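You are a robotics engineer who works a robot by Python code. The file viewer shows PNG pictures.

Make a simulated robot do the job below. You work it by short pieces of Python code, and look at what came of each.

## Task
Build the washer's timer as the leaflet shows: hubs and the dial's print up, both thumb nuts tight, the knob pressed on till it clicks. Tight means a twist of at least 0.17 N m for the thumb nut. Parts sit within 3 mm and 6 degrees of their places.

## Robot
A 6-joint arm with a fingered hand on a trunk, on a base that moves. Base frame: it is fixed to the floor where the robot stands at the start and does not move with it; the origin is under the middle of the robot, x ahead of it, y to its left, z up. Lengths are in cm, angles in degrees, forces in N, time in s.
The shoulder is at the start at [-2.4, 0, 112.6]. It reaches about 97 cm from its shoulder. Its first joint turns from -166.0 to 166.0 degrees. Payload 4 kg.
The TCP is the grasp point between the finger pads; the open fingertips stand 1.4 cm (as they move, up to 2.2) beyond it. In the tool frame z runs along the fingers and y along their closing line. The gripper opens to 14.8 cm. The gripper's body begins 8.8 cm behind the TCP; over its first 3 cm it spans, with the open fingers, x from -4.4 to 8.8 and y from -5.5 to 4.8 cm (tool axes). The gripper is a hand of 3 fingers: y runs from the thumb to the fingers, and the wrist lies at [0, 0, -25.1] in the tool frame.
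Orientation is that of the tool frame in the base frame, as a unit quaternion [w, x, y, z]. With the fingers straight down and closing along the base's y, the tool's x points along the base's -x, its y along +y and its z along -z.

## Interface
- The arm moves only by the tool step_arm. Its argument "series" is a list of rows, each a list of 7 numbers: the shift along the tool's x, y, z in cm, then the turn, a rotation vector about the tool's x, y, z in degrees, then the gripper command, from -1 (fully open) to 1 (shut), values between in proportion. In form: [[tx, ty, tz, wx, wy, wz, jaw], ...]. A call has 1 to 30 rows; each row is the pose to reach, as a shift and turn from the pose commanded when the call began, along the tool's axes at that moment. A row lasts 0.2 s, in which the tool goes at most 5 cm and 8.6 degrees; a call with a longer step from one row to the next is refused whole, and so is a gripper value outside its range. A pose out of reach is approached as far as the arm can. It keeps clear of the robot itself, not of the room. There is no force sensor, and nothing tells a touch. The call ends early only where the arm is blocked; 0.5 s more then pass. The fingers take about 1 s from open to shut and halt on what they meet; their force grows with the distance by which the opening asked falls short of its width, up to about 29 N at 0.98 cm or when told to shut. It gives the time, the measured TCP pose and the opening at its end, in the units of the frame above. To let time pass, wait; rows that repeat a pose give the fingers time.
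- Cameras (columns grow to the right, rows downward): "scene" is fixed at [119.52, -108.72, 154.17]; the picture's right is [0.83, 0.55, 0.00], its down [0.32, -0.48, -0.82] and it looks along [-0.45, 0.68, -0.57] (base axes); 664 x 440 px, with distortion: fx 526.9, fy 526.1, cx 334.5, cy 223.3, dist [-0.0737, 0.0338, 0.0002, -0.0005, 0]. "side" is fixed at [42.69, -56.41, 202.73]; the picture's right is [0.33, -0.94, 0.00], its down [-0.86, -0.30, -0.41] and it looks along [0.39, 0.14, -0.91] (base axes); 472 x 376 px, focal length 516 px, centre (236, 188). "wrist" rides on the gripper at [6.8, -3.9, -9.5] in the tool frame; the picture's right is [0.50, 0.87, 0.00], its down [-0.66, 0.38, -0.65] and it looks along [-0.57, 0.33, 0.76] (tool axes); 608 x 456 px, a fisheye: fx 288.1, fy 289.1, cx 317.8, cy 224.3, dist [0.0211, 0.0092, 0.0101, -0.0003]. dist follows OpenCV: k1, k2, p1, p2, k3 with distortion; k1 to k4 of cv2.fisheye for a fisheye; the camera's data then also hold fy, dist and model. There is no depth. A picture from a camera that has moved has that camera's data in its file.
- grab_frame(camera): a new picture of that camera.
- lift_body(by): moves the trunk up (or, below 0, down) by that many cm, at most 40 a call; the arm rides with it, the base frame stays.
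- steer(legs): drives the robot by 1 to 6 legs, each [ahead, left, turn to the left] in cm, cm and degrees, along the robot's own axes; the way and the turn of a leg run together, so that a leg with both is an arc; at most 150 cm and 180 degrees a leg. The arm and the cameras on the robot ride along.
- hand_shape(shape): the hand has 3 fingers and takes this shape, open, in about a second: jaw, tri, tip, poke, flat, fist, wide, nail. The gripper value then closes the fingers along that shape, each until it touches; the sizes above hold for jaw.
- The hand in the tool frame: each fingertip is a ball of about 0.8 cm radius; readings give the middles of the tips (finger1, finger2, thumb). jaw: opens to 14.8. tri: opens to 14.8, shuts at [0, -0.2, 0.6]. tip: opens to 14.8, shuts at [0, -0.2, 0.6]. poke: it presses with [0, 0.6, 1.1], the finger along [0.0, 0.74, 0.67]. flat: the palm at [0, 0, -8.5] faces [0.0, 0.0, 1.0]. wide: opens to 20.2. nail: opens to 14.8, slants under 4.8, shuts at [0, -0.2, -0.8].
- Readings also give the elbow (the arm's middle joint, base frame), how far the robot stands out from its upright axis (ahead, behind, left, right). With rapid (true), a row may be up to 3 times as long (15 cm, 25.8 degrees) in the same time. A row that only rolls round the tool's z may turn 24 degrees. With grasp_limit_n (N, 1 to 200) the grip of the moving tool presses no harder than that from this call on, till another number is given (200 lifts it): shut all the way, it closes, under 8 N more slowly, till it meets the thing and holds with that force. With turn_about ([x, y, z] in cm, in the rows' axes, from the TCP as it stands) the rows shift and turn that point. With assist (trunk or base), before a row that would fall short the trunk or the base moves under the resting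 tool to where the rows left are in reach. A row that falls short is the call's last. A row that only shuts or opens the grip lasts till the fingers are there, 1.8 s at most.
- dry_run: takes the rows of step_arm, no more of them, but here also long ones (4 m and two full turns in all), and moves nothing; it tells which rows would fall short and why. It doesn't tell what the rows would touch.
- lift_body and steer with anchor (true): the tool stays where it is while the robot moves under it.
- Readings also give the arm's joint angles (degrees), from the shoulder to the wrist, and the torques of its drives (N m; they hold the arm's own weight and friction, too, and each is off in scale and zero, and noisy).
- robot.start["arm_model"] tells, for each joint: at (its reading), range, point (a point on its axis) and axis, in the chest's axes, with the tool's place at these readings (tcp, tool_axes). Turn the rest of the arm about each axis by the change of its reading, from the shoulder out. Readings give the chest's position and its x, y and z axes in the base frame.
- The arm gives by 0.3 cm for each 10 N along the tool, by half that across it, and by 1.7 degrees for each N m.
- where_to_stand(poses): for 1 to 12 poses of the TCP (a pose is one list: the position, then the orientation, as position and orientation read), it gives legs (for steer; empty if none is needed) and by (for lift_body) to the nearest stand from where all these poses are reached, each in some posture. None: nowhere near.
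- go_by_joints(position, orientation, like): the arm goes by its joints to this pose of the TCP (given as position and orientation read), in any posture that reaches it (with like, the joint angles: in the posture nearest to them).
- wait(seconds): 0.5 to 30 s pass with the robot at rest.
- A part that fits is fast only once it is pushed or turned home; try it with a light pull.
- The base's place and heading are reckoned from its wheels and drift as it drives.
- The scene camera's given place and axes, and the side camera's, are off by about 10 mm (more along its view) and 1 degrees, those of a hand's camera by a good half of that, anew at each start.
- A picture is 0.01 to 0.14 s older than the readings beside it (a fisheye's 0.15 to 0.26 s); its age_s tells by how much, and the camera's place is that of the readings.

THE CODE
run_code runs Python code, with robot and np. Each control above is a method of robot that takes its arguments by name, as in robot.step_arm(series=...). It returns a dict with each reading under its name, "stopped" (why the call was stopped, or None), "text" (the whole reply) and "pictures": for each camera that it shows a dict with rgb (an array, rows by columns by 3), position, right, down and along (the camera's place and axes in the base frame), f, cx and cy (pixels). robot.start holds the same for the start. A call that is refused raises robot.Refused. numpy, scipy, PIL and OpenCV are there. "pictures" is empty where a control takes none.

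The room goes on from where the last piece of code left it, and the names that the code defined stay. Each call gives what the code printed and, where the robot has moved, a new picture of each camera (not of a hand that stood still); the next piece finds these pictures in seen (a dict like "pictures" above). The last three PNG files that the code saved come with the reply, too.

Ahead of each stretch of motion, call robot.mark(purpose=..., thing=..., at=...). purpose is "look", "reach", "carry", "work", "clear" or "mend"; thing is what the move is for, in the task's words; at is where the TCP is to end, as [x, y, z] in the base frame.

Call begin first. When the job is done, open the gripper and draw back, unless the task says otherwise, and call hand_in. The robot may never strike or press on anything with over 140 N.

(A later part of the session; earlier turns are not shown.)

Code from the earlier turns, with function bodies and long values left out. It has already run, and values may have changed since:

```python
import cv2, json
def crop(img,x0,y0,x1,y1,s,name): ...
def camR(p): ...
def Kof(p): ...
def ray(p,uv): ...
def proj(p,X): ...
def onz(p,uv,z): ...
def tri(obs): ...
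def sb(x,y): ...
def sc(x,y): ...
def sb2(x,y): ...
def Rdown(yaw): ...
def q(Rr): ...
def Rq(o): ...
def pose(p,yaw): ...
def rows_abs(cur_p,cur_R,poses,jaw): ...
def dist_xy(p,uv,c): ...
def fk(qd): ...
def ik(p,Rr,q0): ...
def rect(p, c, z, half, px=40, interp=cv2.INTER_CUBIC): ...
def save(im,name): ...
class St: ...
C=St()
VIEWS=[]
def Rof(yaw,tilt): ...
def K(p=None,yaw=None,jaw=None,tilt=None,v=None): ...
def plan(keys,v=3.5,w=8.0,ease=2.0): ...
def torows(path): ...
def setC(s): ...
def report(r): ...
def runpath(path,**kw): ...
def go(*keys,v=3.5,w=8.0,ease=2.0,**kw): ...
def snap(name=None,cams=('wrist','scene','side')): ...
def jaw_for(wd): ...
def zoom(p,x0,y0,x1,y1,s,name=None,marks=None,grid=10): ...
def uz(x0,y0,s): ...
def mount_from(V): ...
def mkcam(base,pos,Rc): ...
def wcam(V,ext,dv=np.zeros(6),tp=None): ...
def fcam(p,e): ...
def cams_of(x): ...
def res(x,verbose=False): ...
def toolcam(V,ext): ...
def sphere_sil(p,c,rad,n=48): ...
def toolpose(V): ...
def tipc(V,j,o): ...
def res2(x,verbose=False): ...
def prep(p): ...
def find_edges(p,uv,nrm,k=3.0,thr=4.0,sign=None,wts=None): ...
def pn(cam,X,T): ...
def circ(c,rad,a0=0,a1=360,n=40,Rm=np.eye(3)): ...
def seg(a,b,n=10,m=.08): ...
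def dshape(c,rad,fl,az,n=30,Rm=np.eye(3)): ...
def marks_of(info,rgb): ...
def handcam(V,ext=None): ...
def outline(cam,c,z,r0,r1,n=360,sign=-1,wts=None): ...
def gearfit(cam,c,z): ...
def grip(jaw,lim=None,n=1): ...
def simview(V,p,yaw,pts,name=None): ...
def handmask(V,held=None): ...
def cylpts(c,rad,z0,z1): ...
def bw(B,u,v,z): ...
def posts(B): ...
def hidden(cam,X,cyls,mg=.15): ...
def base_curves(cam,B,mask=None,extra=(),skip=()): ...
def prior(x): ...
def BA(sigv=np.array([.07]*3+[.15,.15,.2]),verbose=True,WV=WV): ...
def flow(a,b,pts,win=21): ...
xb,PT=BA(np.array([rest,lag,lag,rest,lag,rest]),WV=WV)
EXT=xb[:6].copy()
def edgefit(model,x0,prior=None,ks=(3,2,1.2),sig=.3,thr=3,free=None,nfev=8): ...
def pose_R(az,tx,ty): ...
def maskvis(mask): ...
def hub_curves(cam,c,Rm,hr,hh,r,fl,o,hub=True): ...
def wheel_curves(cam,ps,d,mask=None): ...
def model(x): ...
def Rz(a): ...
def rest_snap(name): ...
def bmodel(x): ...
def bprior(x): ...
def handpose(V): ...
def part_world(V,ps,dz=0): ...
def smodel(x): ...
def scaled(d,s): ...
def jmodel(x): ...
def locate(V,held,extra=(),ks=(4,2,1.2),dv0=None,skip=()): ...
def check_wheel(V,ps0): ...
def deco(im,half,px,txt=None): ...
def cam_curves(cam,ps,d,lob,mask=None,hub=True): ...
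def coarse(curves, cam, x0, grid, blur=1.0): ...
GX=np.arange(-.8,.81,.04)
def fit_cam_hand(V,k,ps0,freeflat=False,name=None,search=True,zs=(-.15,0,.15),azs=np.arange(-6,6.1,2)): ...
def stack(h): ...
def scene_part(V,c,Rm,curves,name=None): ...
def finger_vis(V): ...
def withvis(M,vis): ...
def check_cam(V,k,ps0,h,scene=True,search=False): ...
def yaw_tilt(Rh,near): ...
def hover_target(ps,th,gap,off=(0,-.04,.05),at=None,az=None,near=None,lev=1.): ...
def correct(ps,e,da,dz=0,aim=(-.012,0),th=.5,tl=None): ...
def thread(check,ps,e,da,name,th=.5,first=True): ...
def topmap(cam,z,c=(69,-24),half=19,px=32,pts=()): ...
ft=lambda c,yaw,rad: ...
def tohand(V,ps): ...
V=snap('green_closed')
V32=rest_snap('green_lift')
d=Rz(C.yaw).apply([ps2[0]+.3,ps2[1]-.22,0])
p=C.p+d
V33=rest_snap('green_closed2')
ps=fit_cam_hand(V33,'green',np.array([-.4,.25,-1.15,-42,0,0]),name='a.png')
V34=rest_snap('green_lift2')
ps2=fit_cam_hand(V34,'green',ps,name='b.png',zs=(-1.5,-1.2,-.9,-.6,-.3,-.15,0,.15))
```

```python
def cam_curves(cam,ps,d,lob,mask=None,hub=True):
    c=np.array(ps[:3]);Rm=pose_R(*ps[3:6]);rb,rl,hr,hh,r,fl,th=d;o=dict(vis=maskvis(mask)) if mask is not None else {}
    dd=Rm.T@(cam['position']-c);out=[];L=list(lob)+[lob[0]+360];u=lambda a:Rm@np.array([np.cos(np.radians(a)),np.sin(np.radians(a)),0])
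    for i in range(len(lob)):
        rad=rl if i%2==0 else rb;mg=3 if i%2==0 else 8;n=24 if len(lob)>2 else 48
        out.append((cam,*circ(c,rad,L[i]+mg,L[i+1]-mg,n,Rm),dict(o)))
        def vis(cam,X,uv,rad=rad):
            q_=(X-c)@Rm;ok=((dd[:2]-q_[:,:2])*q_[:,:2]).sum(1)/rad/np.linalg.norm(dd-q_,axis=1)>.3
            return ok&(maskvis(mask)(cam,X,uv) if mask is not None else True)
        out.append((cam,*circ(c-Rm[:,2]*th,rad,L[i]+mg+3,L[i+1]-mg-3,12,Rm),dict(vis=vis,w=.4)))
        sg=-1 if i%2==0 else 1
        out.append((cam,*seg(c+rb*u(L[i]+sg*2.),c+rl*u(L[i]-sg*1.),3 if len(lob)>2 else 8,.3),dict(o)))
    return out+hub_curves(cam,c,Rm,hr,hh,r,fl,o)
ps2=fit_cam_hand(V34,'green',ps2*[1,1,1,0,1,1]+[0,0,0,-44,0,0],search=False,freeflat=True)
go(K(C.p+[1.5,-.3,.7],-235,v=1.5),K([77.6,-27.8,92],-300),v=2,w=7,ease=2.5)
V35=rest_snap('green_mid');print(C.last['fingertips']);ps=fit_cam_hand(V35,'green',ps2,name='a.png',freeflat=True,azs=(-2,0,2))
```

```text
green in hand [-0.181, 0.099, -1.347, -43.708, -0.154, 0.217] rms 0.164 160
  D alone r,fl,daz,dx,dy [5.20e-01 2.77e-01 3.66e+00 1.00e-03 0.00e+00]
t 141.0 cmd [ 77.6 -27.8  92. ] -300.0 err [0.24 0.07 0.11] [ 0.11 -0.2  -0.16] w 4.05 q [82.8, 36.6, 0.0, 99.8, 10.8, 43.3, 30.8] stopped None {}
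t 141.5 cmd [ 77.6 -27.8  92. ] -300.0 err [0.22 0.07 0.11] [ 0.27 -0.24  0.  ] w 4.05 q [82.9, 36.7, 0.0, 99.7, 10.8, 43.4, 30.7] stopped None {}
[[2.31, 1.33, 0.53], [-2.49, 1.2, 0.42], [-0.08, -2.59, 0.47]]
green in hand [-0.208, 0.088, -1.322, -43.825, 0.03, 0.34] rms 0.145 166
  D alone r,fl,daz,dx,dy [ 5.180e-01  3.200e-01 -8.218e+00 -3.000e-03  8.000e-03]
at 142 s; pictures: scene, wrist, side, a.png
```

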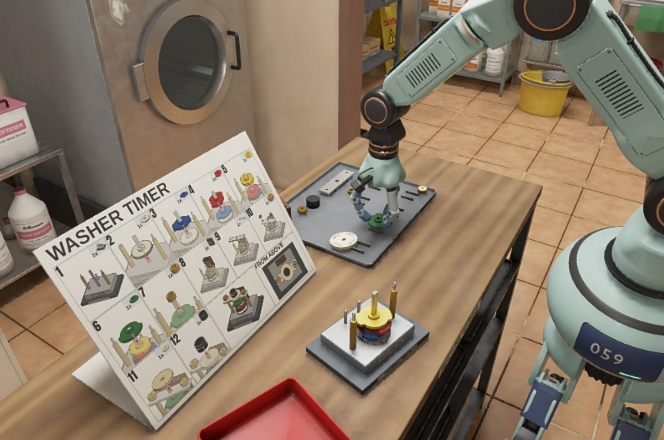

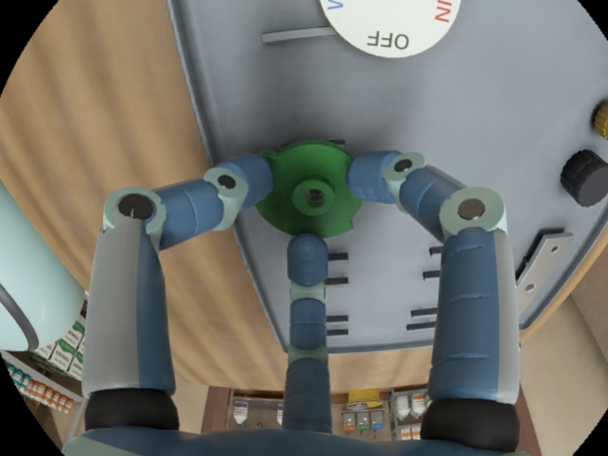

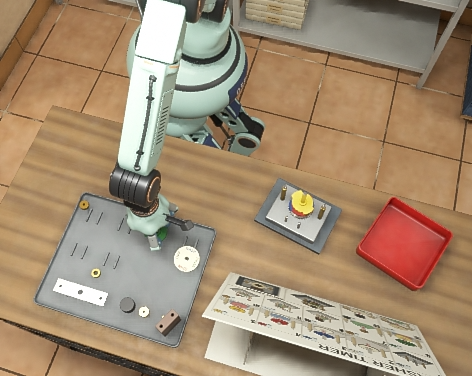

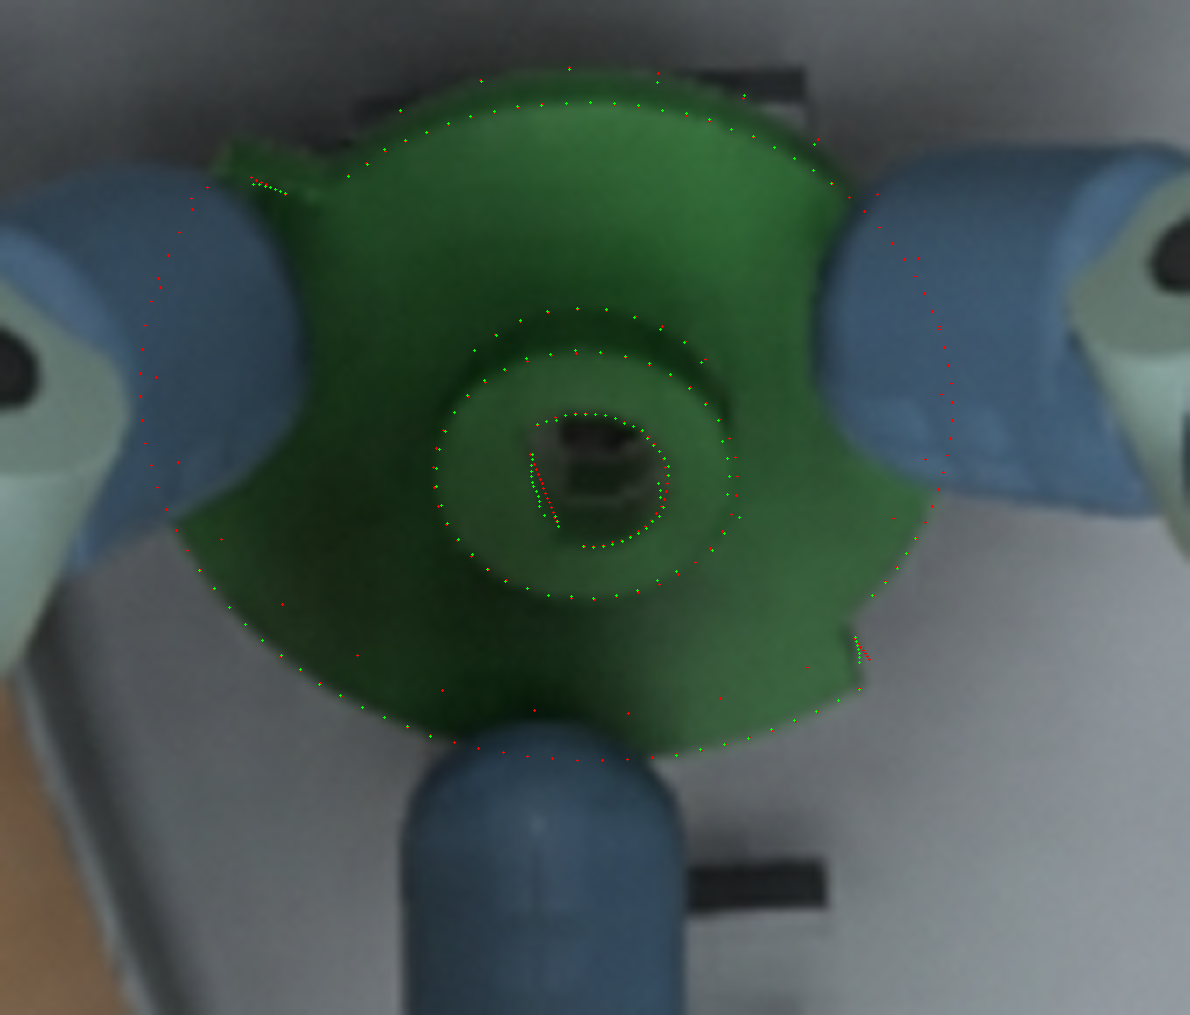

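```python
import inspect
def cam_curves(cam,ps,d,lob,mask=None,hub=True):
    c=np.array(ps[:3]);Rm=pose_R(*ps[3:6]);rb,rl,hr,hh,r,fl,th=d;o=dict(vis=maskvis(mask)) if mask is not None else {}
    dd=Rm.T@(cam['position']-c);out=[];L=list(lob)+[lob[0]+360];u=lambda a:Rm@np.array([np.cos(np.radians(a)),np.sin(np.radians(a)),0])
    for i in range(len(lob)):
        rad=rl if i%2==0 else rb;mg=3 if i%2==0 else 8;n=24 if len(lob)>2 else 48
        out.append((cam,*circ(c,rad,L[i]+mg,L[i+1]-mg,n,Rm),dict(o)))
        def vis(cam,X,uv,rad=rad):
            q_=(X-c)@Rm;ok=((dd[:2]-q_[:,:2])*q_[:,:2]).sum(1)/rad/np.linalg.norm(dd-q_,axis=1)>.3
            return ok&(maskvis(mask)(cam,X,uv) if mask is not None else True)
        out.append((cam,*circ(c-Rm[:,2]*th,rad,L[i]+mg+3,L[i+1]-mg-3,12,Rm),dict(vis=vis,w=.4)))
        out.append((cam,*seg(c+rb*u(L[i]),c+rl*u(L[i]),3 if len(lob)>2 else 8,.3),dict(o)))
    return out+hub_curves(cam,c,Rm,hr,hh,r,fl,o)
ps=fit_cam_hand(V35,'green',ps,search=False);fit_cam_hand(V34,'green',ps,search=False)
tgt,yaw,tilt=hover_target(ps*[1,1,1,1,0,0]+[0,0,0,.7,0,0],.5,.38,near=-326,off=(0,-.08,.04));print(tgt,yaw,tilt)
go(K([81,-34,100],-310,v=2.5),K([91.5,-52,104.8],yaw+2),K(tgt+[-.3,.2,1.4],yaw,v=2),K(tgt,v=1),v=3,w=6,ease=3)
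V36=rest_snap('green_hover');print(C.last['fingertips']);ps,e,da,xs=check_cam(V36,'green',ps,3.7)
```

```text
green in hand [-0.214, 0.088, -1.317, -44.087, 0.015, 0.386] rms 0.148 163
green in hand [-0.188, 0.097, -1.338, -43.923, -0.183, 0.259] rms 0.159 160
[ 95.06272659 -56.76172211 102.13660547] -324.46529500039577 [0. 0.]
t 145.7 cmd [ 95.06 -56.76 102.14] -324.5 err [ 0.05 -0.05  0.11] [ 0.07 -0.22 -0.01] w 4.05 q [45.6, 21.5, 0.0, 98.4, 6.7, 55.0, 96.7] stopped None {}
t 146.2 cmd [ 95.06 -56.76 102.14] -324.5 err [ 0.04 -0.06  0.12] [ 0.07 -0.22 -0.01] w 4.05 q [45.6, 21.5, 0.0, 98.4, 6.7, 55.0, 96.7] stopped None {}
[[2.31, 1.33, 0.53], [-2.49, 1.2, 0.42], [-0.08, -2.59, 0.47]]
green in hand [-0.206, 0.085, -1.348, -43.688, 0.376, 0.397] rms 0.193 164
dv [-0.25 -0.14 -0.03  0.34  0.07  0.11] rms 0.215 179 hand-cmd [-0.144 -0.241  0.107] [ 0.38 -0.07  0.13]
bottom - shaft top [-0.138 -0.147  0.415] az err -0.07 tilt [ 0.47 -0.45] tau [2.71, -17.14, 0.86, -6.6, -0.13, -0.01, 0.14]
scene says: right -0.055 down -0.000 rms 0.27
at 146 s; pictures: scene, wrist, side, b.png, a.png
```

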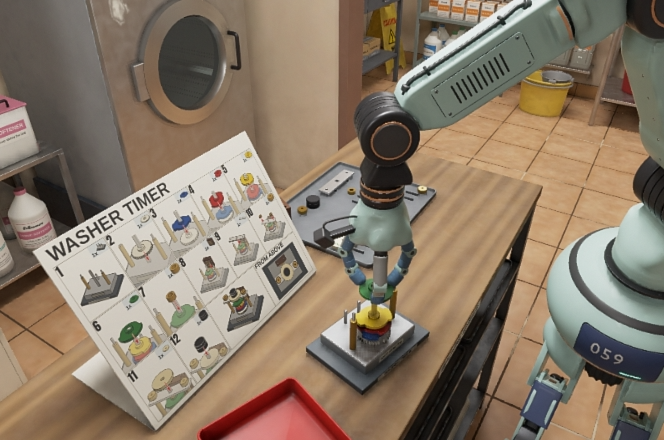

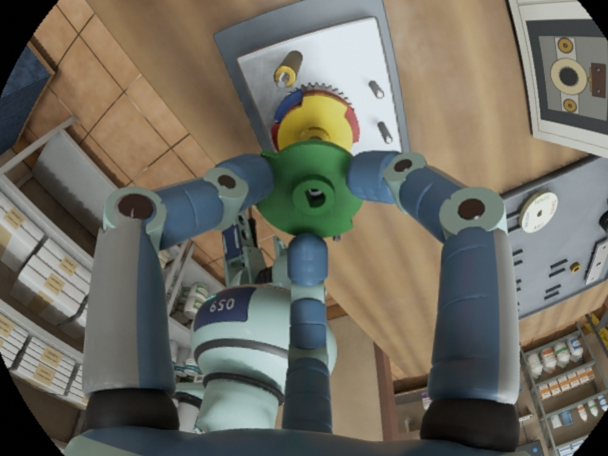

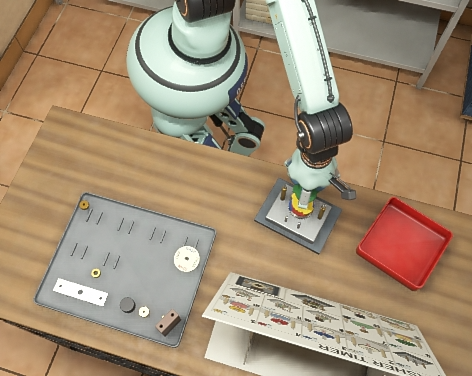

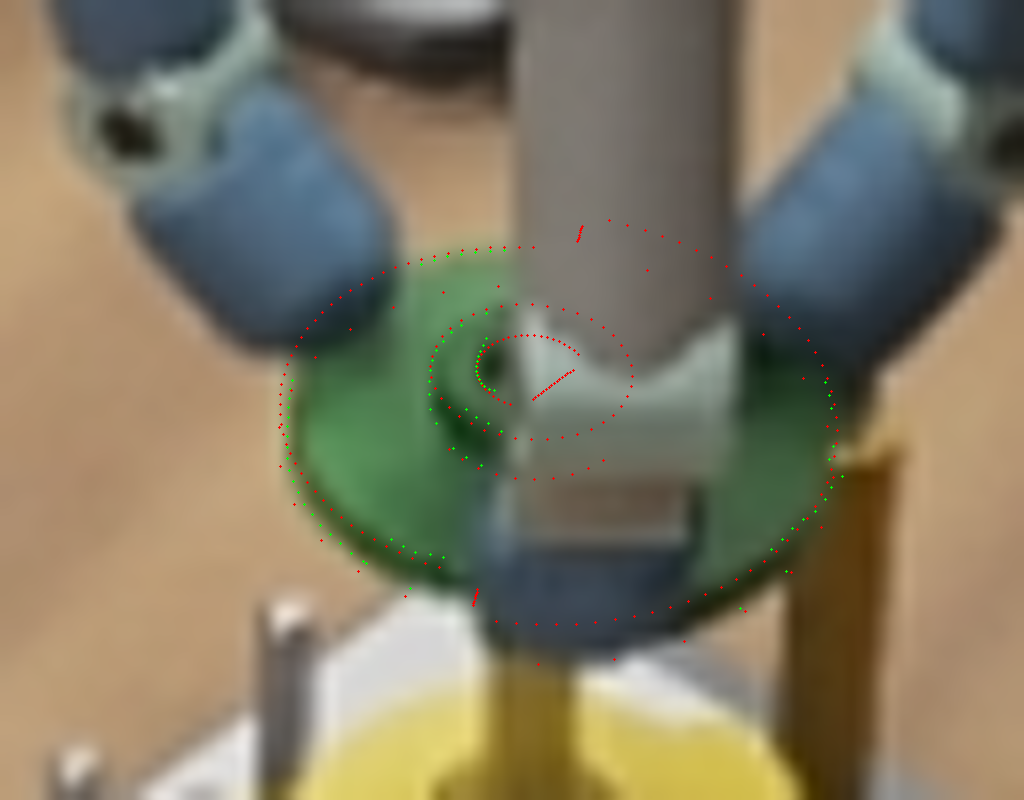

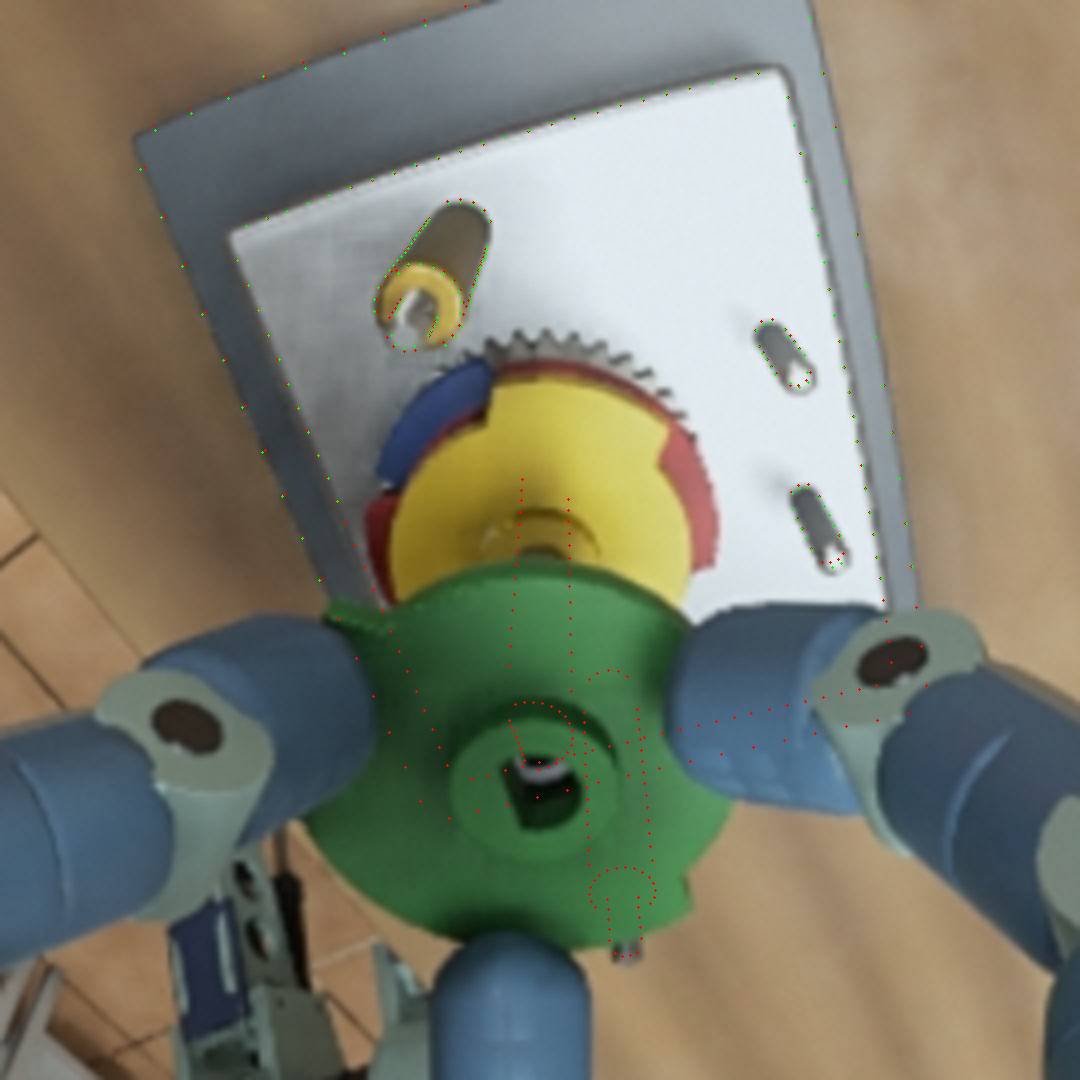

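```python
V,ps,e,da=thread(lambda V,ps:check_cam(V,'green',ps,3.7,scene=True),ps,e,da+.5,'green')
```

```text
t 147.1 cmd [ 95.19 -56.62 101.82] -324.9 err [-0.04  0.05  0.1 ] [ 0.   -0.   -0.19] w 4.05 q [45.7, 21.5, 0.0, 99.1, 6.8, 54.3, 97.1] stopped None {}
t 147.6 cmd [ 95.19 -56.62 101.82] -324.9 err [-0.04  0.06  0.1 ] [ 0.   -0.   -0.19] w 4.05 q [45.7, 21.5, 0.0, 99.1, 6.8, 54.3, 97.1] stopped None {}
green in hand [-0.208, 0.083, -1.345, -43.867, 0.297, 0.428] rms 0.187 163
dv [-0.17 -0.17 -0.01  0.4  -0.08  0.09] rms 0.208 184 hand-cmd [-0.181 -0.196  0.103] [ 0.38 -0.1  -0.01]
bottom - shaft top [-0.049  0.043  0.099] az err -0.82 tilt [ 0.42 -0.37] tau [2.54, -16.78, 1.18, -6.58, -0.14, 0.05, 0.13]
scene says: right -0.018 down -0.051 rms 0.22
t 148.8 cmd [ 95.23 -56.66 101.36] -324.1 err [-0.1   0.08  0.11] [ 0.07 -0.22 -0.4 ] w 4.05 q [45.6, 21.9, 0.0, 99.4, 6.8, 53.6, 96.6] stopped None {}
t 149.3 cmd [ 95.23 -56.66 101.36] -324.1 err [-0.1   0.08  0.11] [ 0.07 -0.22 -0.4 ] w 4.05 q [45.6, 21.9, 0.0, 99.4, 6.8, 53.6, 96.6] stopped None {}
green in hand [-0.211, 0.079, -1.337, -43.796, 0.144, 0.398] rms 0.2 160
dv [-0.14 -0.22 -0.    0.37  0.02  0.1 ] rms 0.219 184 hand-cmd [-0.214 -0.178  0.017] [ 0.4  -0.1  -0.27]
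bottom - shaft top [-0.045  0.013 -0.439] az err -0.18 tilt [ 0.3  -0.29] tau [2.59, -17.09, 0.78, -6.8, -0.19, -0.08, 0.17]
scene says: right -0.014 down -0.043 rms 0.25
[[2.31, 1.33, 0.53], [-2.49, 1.2, 0.42], [-0.08, -2.59, 0.47]]
at 149 s; pictures: scene, wrist, side, b.png, a.png
```

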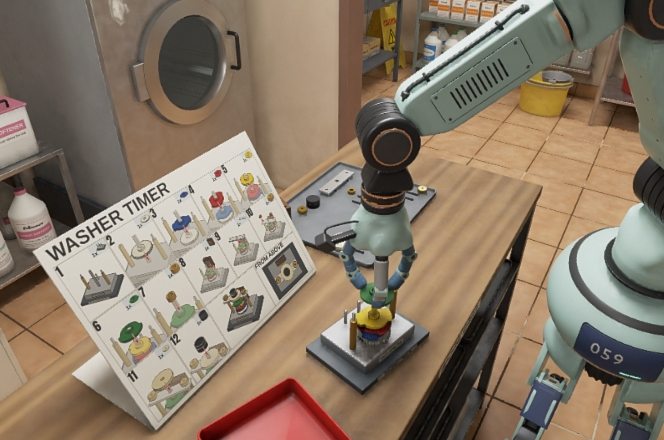

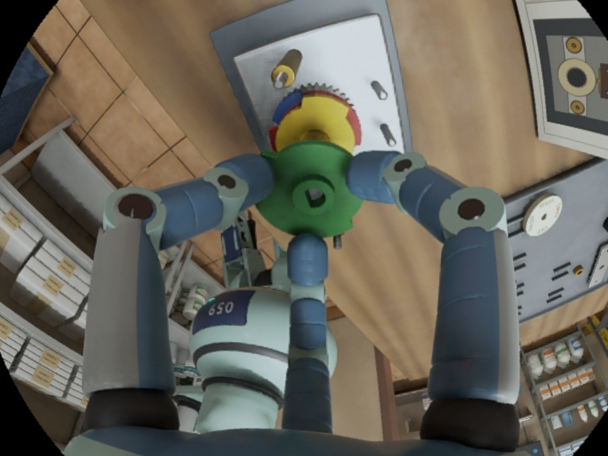

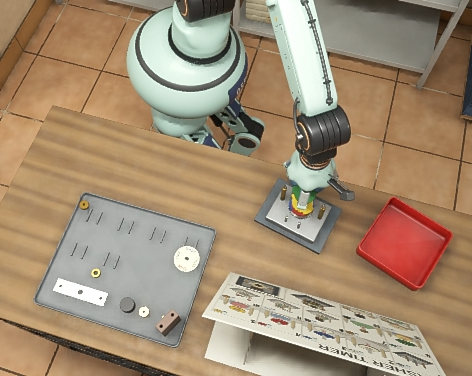

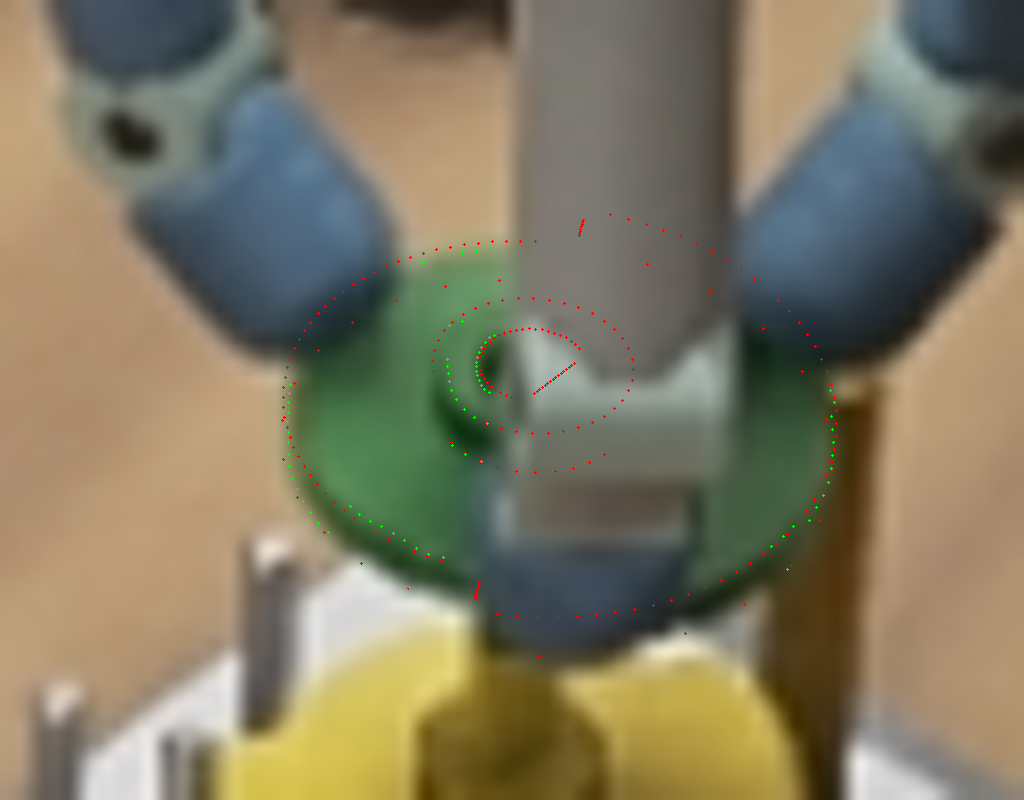

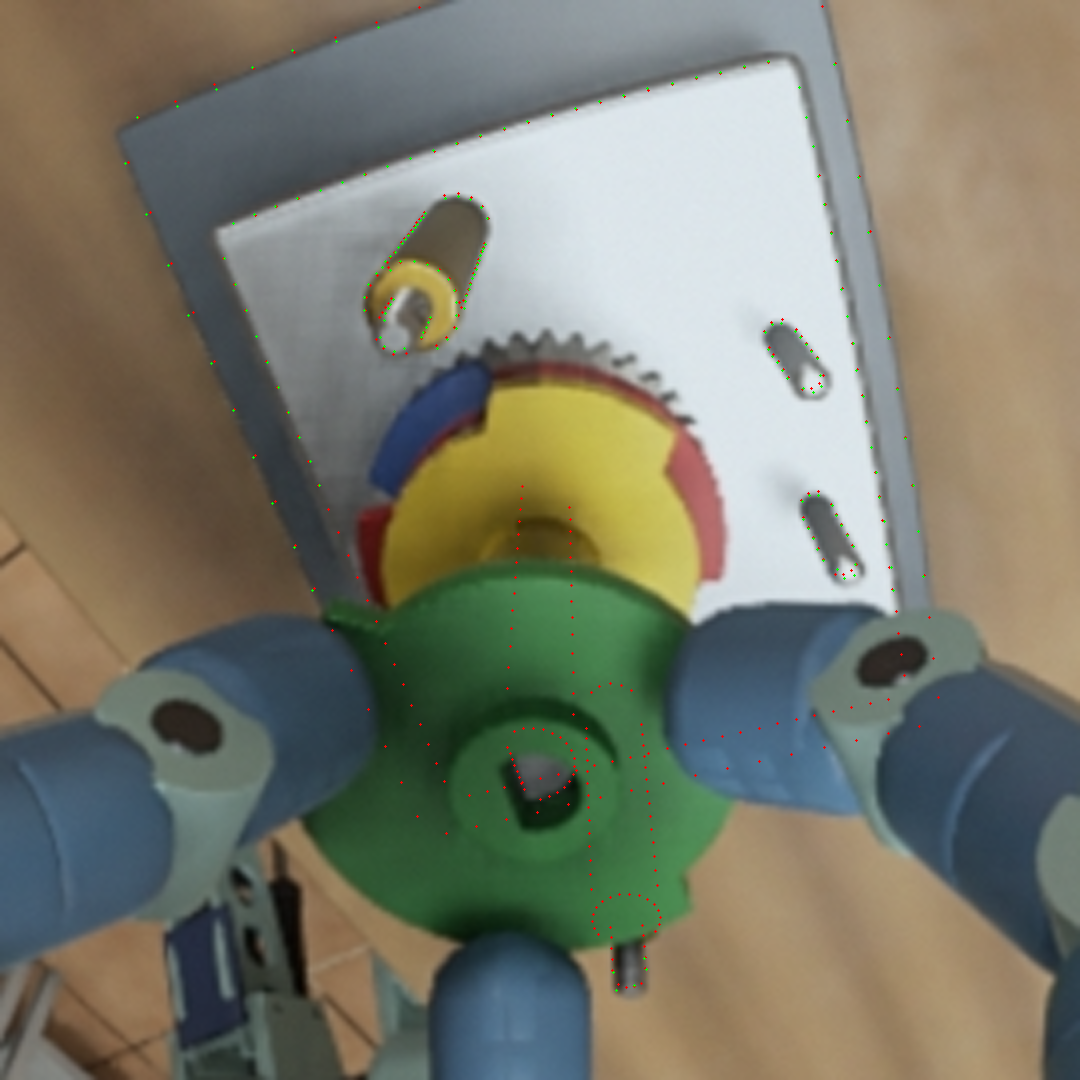

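```python
import inspect
robot.mark(purpose='carry',thing='green cam',at=[95.23,-56.66,97.35])
go(K([C.p[0],C.p[1],97.35],v=1.1),ease=2)
V=rest_snap('green_down');print(V['r']['joint torques'],V['r']['fingertips'])
ps2=fit_cam_hand(V,'green',ps,search=True,name='a.png')
```

```text
t 150.8 cmd [ 95.23 -56.66  97.35] -324.1 err [ 0.01 -0.18  0.03] [ 0.18 -0.18 -0.4 ] w 4.06 q [45.0, 25.2, 0.0, 101.5, 7.2, 48.2, 96.4] stopped None {}
t 151.3 cmd [ 95.23 -56.66  97.35] -324.1 err [ 0.   -0.18  0.03] [ 0.18 -0.18 -0.4 ] w 4.06 q [45.0, 25.2, 0.0, 101.5, 7.2, 48.2, 96.4] stopped None {}
[1.55, -17.62, 1.01, -5.73, 0.11, 0.11, 0.14] [[2.31, 1.33, 0.53], [-2.36, 1.31, 0.49], [0.06, -2.58, 0.51]]
green in hand [-0.157, 0.166, -1.467, -44.418, -0.258, -1.122] rms 0.205 130
at 151 s; pictures: scene, wrist, side, a.png
```

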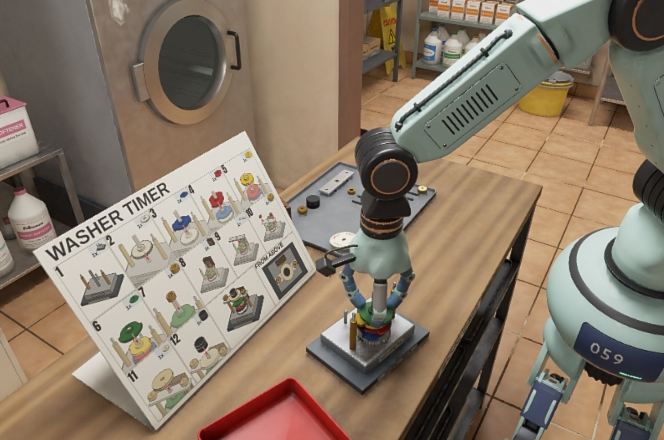

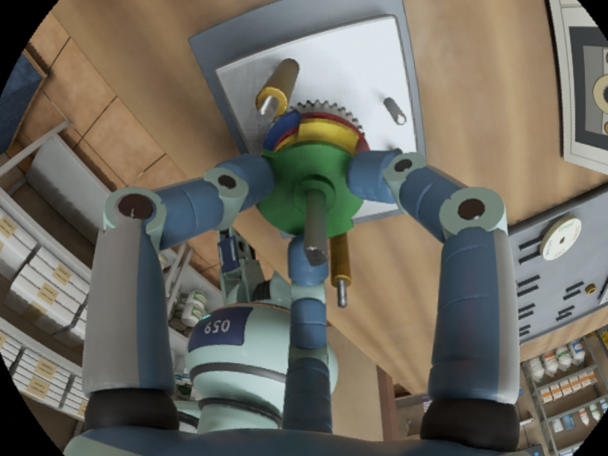

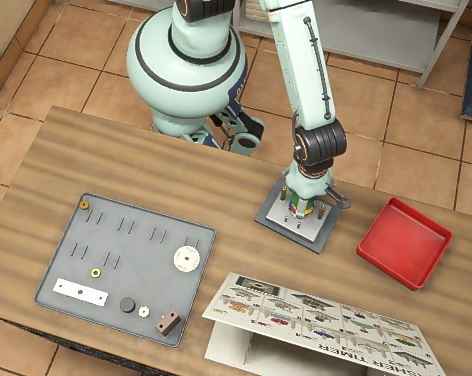

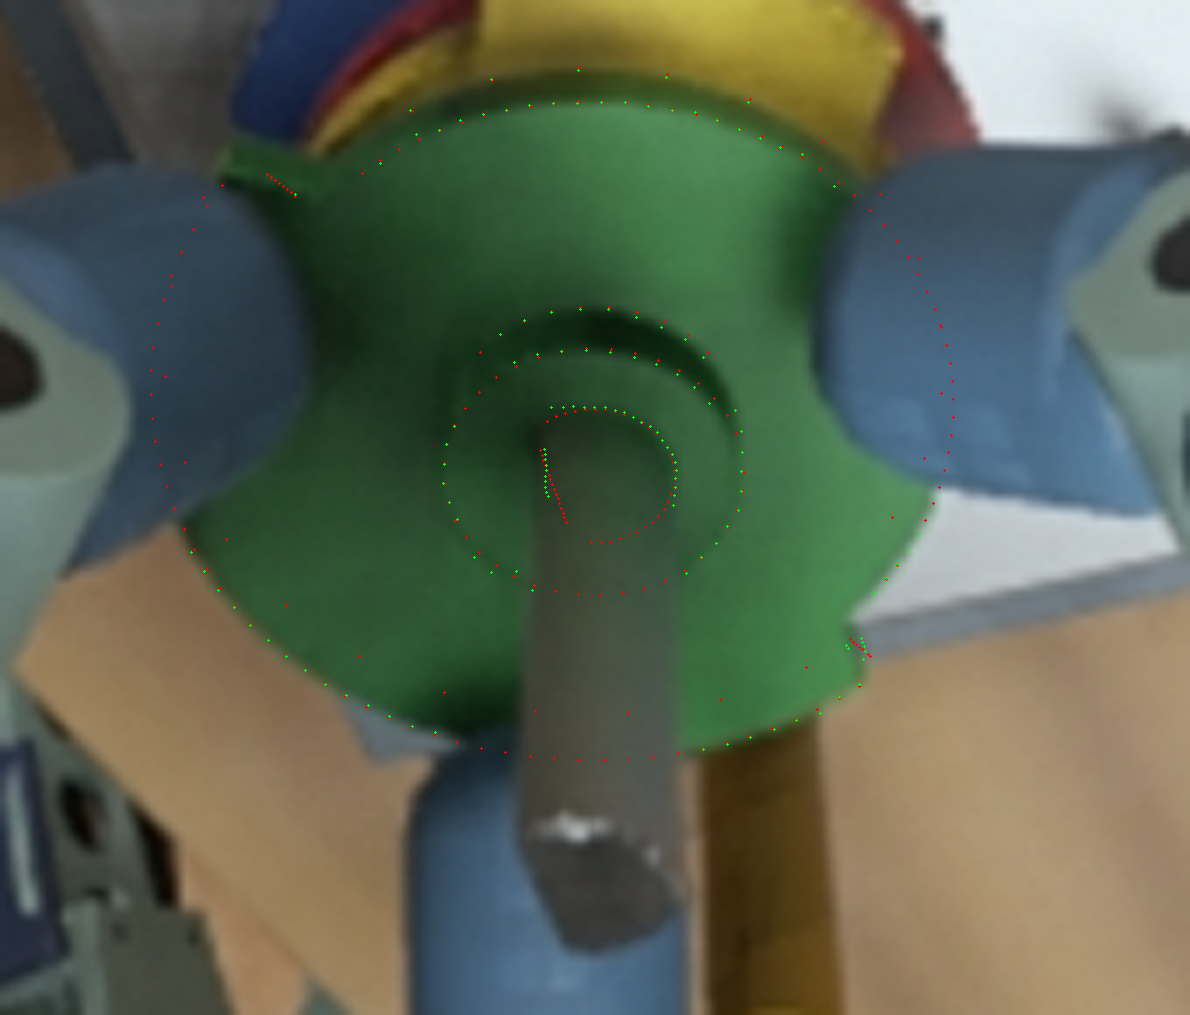

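```python
ims=[]
for i in [0,1,2,4,14,22,32,43,47,48]:
    Vv=VIEWS[i]
    if 'tp' not in Vv: Vv['tp']=toolpose(Vv)
    cam=wcam(Vv,EXT,tp=Vv['tp'])
    X=PT['spacer'];uv=proj(cam,X);print(i,Vv['name'],cam['position'].round(1),uv.round(0),np.linalg.norm(cam['position']-X).round(1))
    im=rect(cam,X,89.25,4,36);cv2.putText(im,str(i),(4,16),0,.6,(255,0,0),2);ims.append(im)
save(np.vstack([np.hstack(ims[:5]),np.hstack(ims[5:])]),'a.png')
```

```text
0 v0 [ 84.7 -26.7 123.3] [ 188. -131.] 40.5
1 v1 [ 88.  -25.4 115.5] [143. 165.] 36.0
2 v2 [ 82.  -32.1 107.4] [333. 272.] 28.6
4 wheel_closed [ 83.  -33.2  99.4] [340. 352.] 25.7
14 blue_pre [69.  -5.3 99.5] [266. 286.] 17.6
22 red_pre [ 73.8 -37.3 101.6] [110. 248.] 24.2
32 yellow_pre [ 76.9  -8.2 100.3] [129. 197.] 19.8
43 green_pre [ 75.5 -27.7 101.6] [207. 242.] 18.9
47 green_lift2 [ 75.2 -27.1 100.8] [212. 248.] 17.9
48 green_mid [ 77.4 -35.3 101.4] [485. 280.] 24.3
at 151 s; pictures: a.png
```

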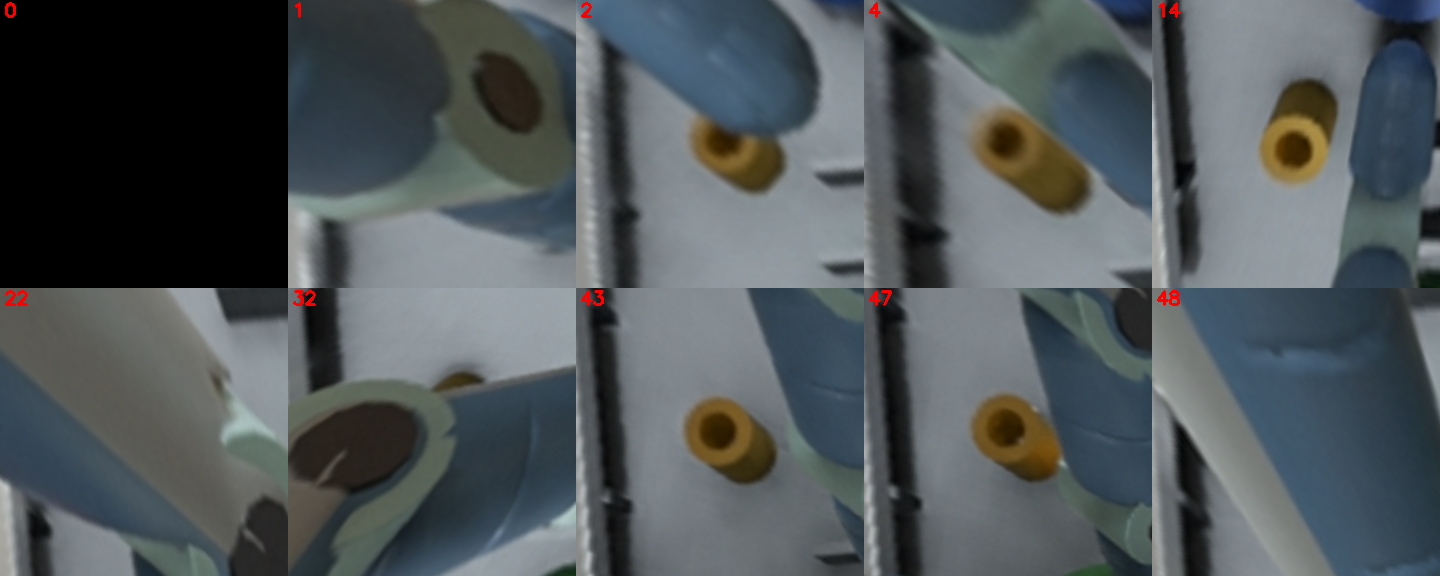

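```python
def ring_curves(cam,c,Rm,ro,ri,h,o=None,side=True,wb=.6):
    o=o or {};c=np.array(c,float);d=Rm.T@(cam['position']-c);ca=np.degrees(np.arctan2(d[1],d[0]))
    out=[(cam,*circ(c,ro,0,360,40,Rm),dict(o))]
    if ri: out.append((cam,*circ(c,ri,0,360,28,Rm),dict(o)))
    if h: out.append((cam,*circ(c-Rm[:,2]*h,ro,ca-65,ca+65,14,Rm),dict(o,w=wb)))
    return out
ims=[]
for i in [2,14,43,47]:
    Vv=VIEWS[i];cam=wcam(Vv,EXT,tp=Vv['tp']);m=handmask(Vv)
    cv=lambda x:ring_curves(cam,[x[0],x[1],88.37+x[2]],np.eye(3),x[3],x[4],x[2])
    x0=coarse(cv,cam,[64.3,-18.8,.9,.93,.52],{0:GX,1:GX})
    x,inf=edgefit(cv,x0,None,ks=(2.5,1.5,1.2),thr=2);print(i,x.round(3),inf['sd'].round(3),round(inf['rms'],2))
    u,v=proj(cam,[x[0],x[1],89]).astype(int);ims.append(zoom(Vv['wrist'],u-25,v-25,u+25,v+25,7,None,marks_of(inf,Vv['wrist']['rgb'])))
save(np.hstack(ims),'a.png')
im=np.hstack([topmap(wcam(VIEWS[43],EXT,tp=VIEWS[43]['tp']),89.3,c=(63,-24),half=10,px=34),topmap(wcam(VIEWS[14],EXT,tp=VIEWS[14]['tp']),89.3,c=(63,-18),half=10,px=34)]);save(im,'b.png')
```

```text
2 [ 64.479 -18.654   0.864   0.928   0.495] [0.021 0.02  0.023 0.01  0.01 ] 0.11
14 [ 64.315 -18.949   0.891   0.939   0.506] [0.007 0.016 0.012 0.005 0.005] 0.08
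43 [ 64.322 -18.788   0.881   0.937   0.508] [0.013 0.01  0.015 0.005 0.005] 0.07
47 [ 64.31  -18.706   0.879   0.944   0.519] [0.016 0.012 0.017 0.005 0.005] 0.09
at 151 s; pictures: a.png, b.png
```

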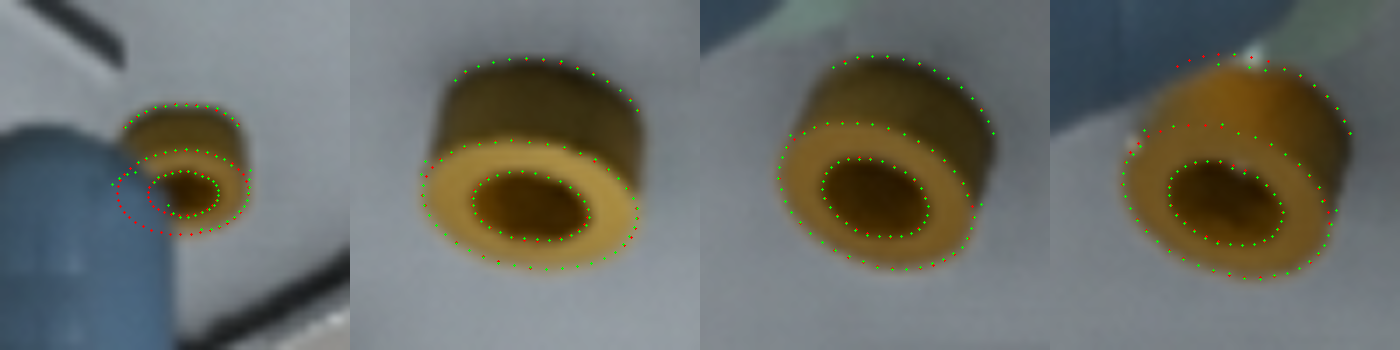

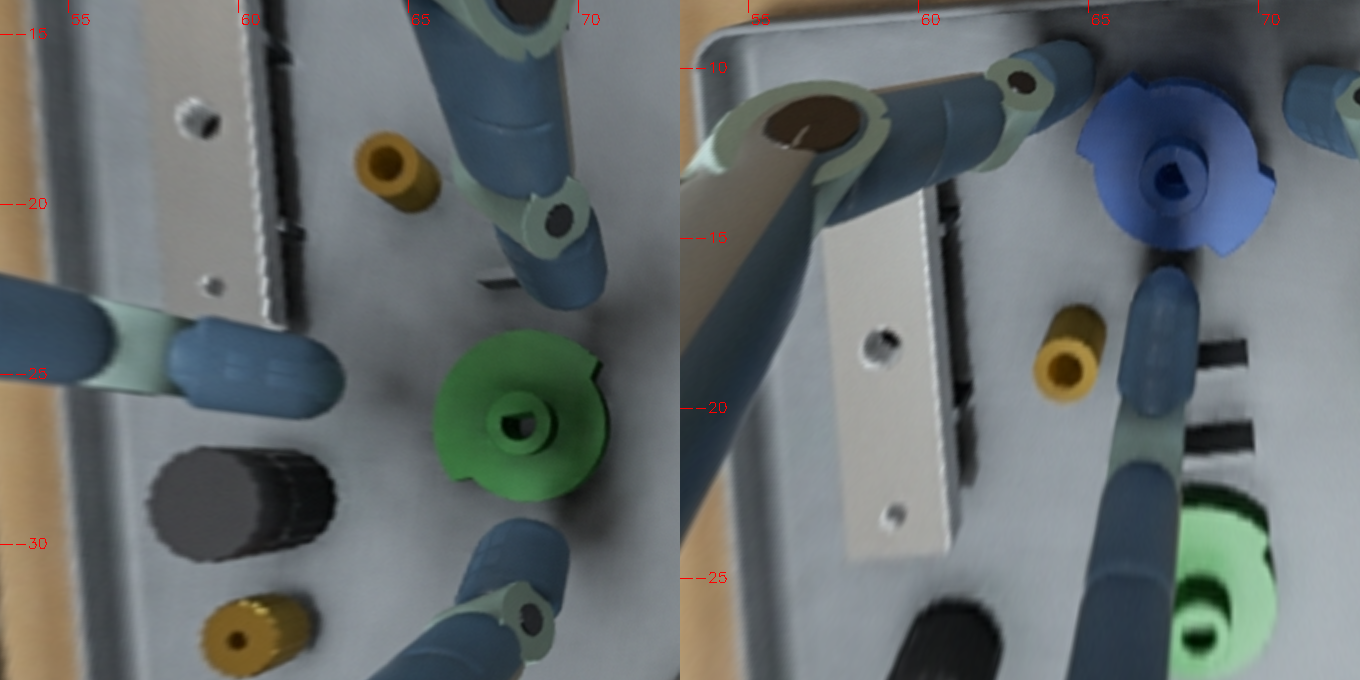

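```python
robot.mark(purpose='clear',thing='green cam',at=[95.23,-56.66,102.0])
grip(jaw_for(5.8))
go(K([C.p[0],C.p[1],102.0],v=2.5),ease=1)
Vg=snap('green_seated');Vg['tp']=toolpose(Vg)
robot.mark(purpose='reach',thing='spacer',at=[64.2,-18.75,90.0])
go(K([88,-45,103],-303),K([66.5,-21.5,96.5],-254,jaw=jaw_for(3.2)),K([64.2,-18.75,92.0],-250,v=2))
V=rest_snap('spacer_pre')
cam=wcam(V,EXT,tp=V['tp'])
SPD=(.94,.512,.88)
cv=lambda x:ring_curves(cam,[x[0],x[1],88.37+x[2]],np.eye(3),x[3],x[4],x[2],dict(vis=maskvis(handmask(V))))
x0=coarse(cv,cam,[64.3,-18.8,.88,.94,.51],{0:GX,1:GX})
x,inf=edgefit(cv,x0,None,ks=(2.5,1.5,1.2),thr=2);print(x.round(3),inf['sd'].round(3),round(inf['rms'],2),V['tp'][0],V['r']['fingertips'],V['r']['joint torques'])
zoom(V['wrist'],200,60,440,300,4,'a.png',marks_of(inf,V['wrist']['rgb']))
save(Vg['wrist']['rgb'],'b.png')
```

```text
t 152.3 cmd [ 95.23 -56.66  97.35] -324.1 err [ 0.05 -0.21  0.04] [ 0.07 -0.22 -0.4 ] w 5.8 q [45.0, 25.2, 0.0, 101.5, 7.3, 48.2, 96.3] stopped None {}
[[3.16, 1.84, 0.6], [-3.25, 1.83, 0.58], [0.02, -3.68, 0.63]]
t 153.3 cmd [ 95.23 -56.66 102.  ] -324.1 err [0.11 0.23 0.21] [ 0.04 -0.11 -0.4 ] w 5.8 q [45.7, 21.0, 0.0, 99.6, 6.8, 54.4, 96.6] stopped None {}
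t 157.4 cmd [ 64.2  -18.75  92.  ] -250.0 err [0.01 0.23 0.01] [ 0.19 -0.13 -0.21] w 3.01 q [92.6, 55.6, 0.0, 64.2, 8.5, 60.8, -25.2] stopped None {}
t 157.9 cmd [ 64.2  -18.75  92.  ] -250.0 err [0.01 0.22 0.02] [ 0.32  0.06 -0.21] w 3.01 q [92.6, 55.6, 0.0, 64.3, 8.4, 60.7, -25.1] stopped None {}
[ 64.198 -18.732   0.872   0.946   0.525] [0.009 0.008 0.02  0.004 0.003] 0.09 [ 64.17236855 -18.52717311  91.99471674] [[2.0, 1.22, 0.65], [-1.92, 1.22, 0.6], [0.03, -2.34, 0.63]] [4.2, -23.46, 0.86, -6.64, -0.14, 0.05, 0.14]
at 158 s; pictures: scene, wrist, side, a.png, b.png
```

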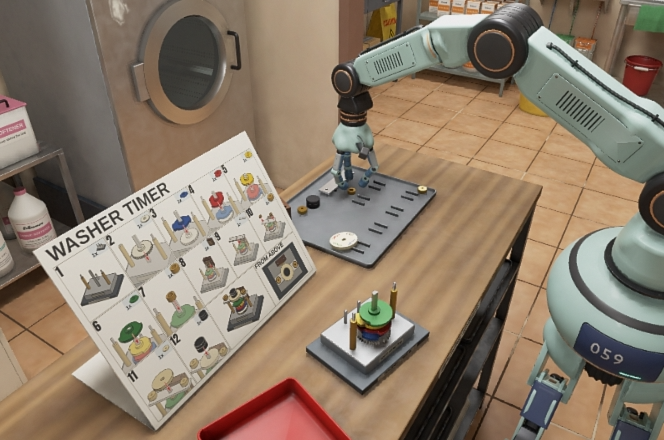

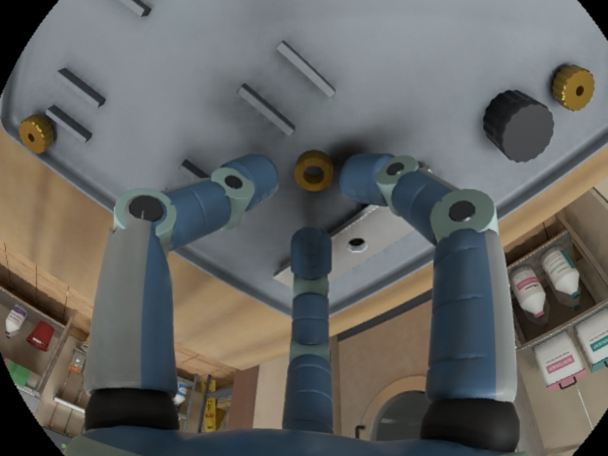

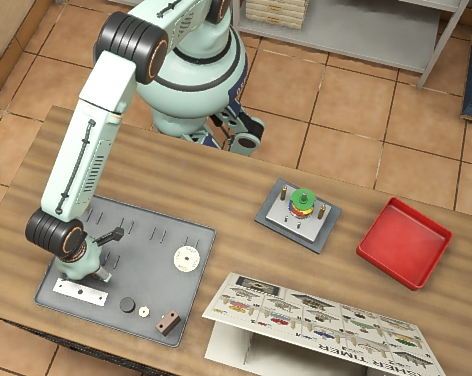

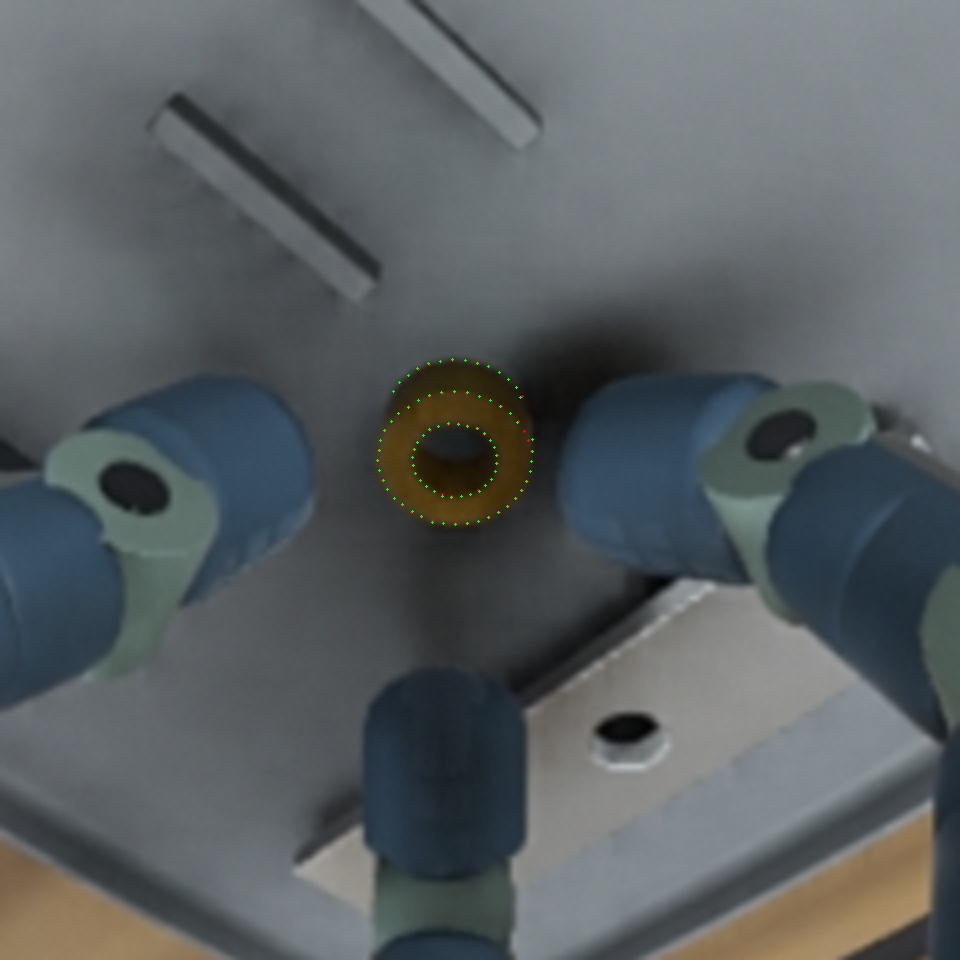

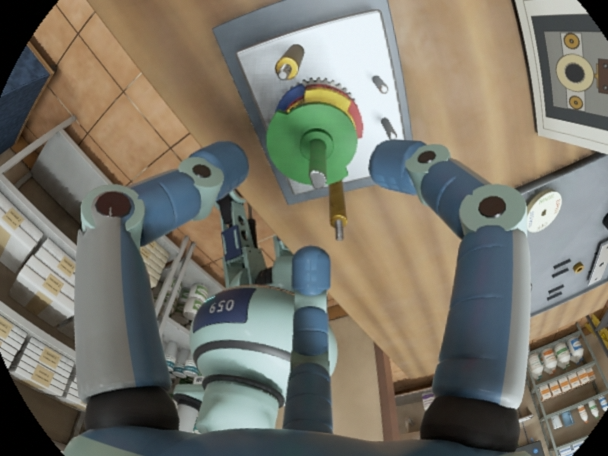

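```python
go(K([64.36,-18.92,89.98],v=1.0),ease=1)
print(C.last['joint torques'],C.last['fingertips'])
grip(1,lim=12)
V=rest_snap('spacer_closed');print(V['r']['joint torques'],V['r']['fingertips'])
def fit_ring_hand(V,ps0,d,name=None,search=True,zs=(-.2,0,.2),box=(250,140,390,270)):
    h=handcam(V);m=handmask(V);o=dict(vis=maskvis(m)) if 0 else {}
    cv=lambda x:ring_curves(h,x[:3],pose_R(0,x[3],x[4]),d[0],d[1],d[2],o)
    p0=np.r_[ps0[:3],ps0[4:6]]
    x0=coarse(cv,h,p0,{0:GX,1:GX,2:zs}) if search else p0
    x,inf=edgefit(cv,x0,lambda x:np.r_[(x[3:5]-p0[3:5])/5,(x[2]-p0[2])/.3],ks=(2.5,2,1.5,1.2),thr=2)
    ps=np.r_[x[:3],0,x[3:]];print('in hand',ps.round(3).tolist(),inf['sd'].round(3),'rms',round(inf['rms'],3),inf['n'])
    if name: zoom(V['wrist'],*box,7,name,marks_of(inf,V['wrist']['rgb']))
    return ps
SPD=(.942,.518,.875)
ps=fit_ring_hand(V,np.array([0.05,.15,-.72,0,0,0]),SPD,'a.png')
```

```text
t 159.0 cmd [ 64.36 -18.92  89.98] -250.0 err [ 0.05 -0.03  0.05] [ 0.25 -0.04 -0.21] w 3.01 q [92.1, 56.7, 0.0, 65.3, 8.6, 58.5, -25.0] stopped None {}
[4.29, -24.11, 0.8, -6.48, -0.11, -0.03, 0.18] [[2.0, 1.22, 0.65], [-1.92, 1.22, 0.6], [0.03, -2.34, 0.63]]
t 160.5 cmd [ 64.36 -18.92  89.98] -250.0 err [0.05 0.02 0.38] [ 0.13  0.19 -0.21] w 1.42 q [92.1, 56.5, 0.0, 65.2, 8.6, 58.7, -25.0] stopped None {}
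[[1.0, 0.54, 0.39], [-1.01, 0.5, 0.41], [0.04, -1.1, 0.38]]
t 161.0 cmd [ 64.36 -18.92  89.98] -250.0 err [0.04 0.02 0.39] [ 0.29  0.22 -0.21] w 1.33 q [92.1, 56.5, 0.0, 65.2, 8.6, 58.7, -25.0] stopped None {}
[3.79, -19.86, 0.77, -5.11, -0.24, 0.01, 0.15] [[1.0, 0.54, 0.39], [-0.91, 0.45, 0.37], [0.04, -1.1, 0.38]]
in hand [-0.505, 0.558, -0.874, 0.0, 7.812, 7.418] [0.044 0.026 0.078 0.99  1.16 ] rms 0.288 30
at 161 s; pictures: scene, wrist, side, a.png
```

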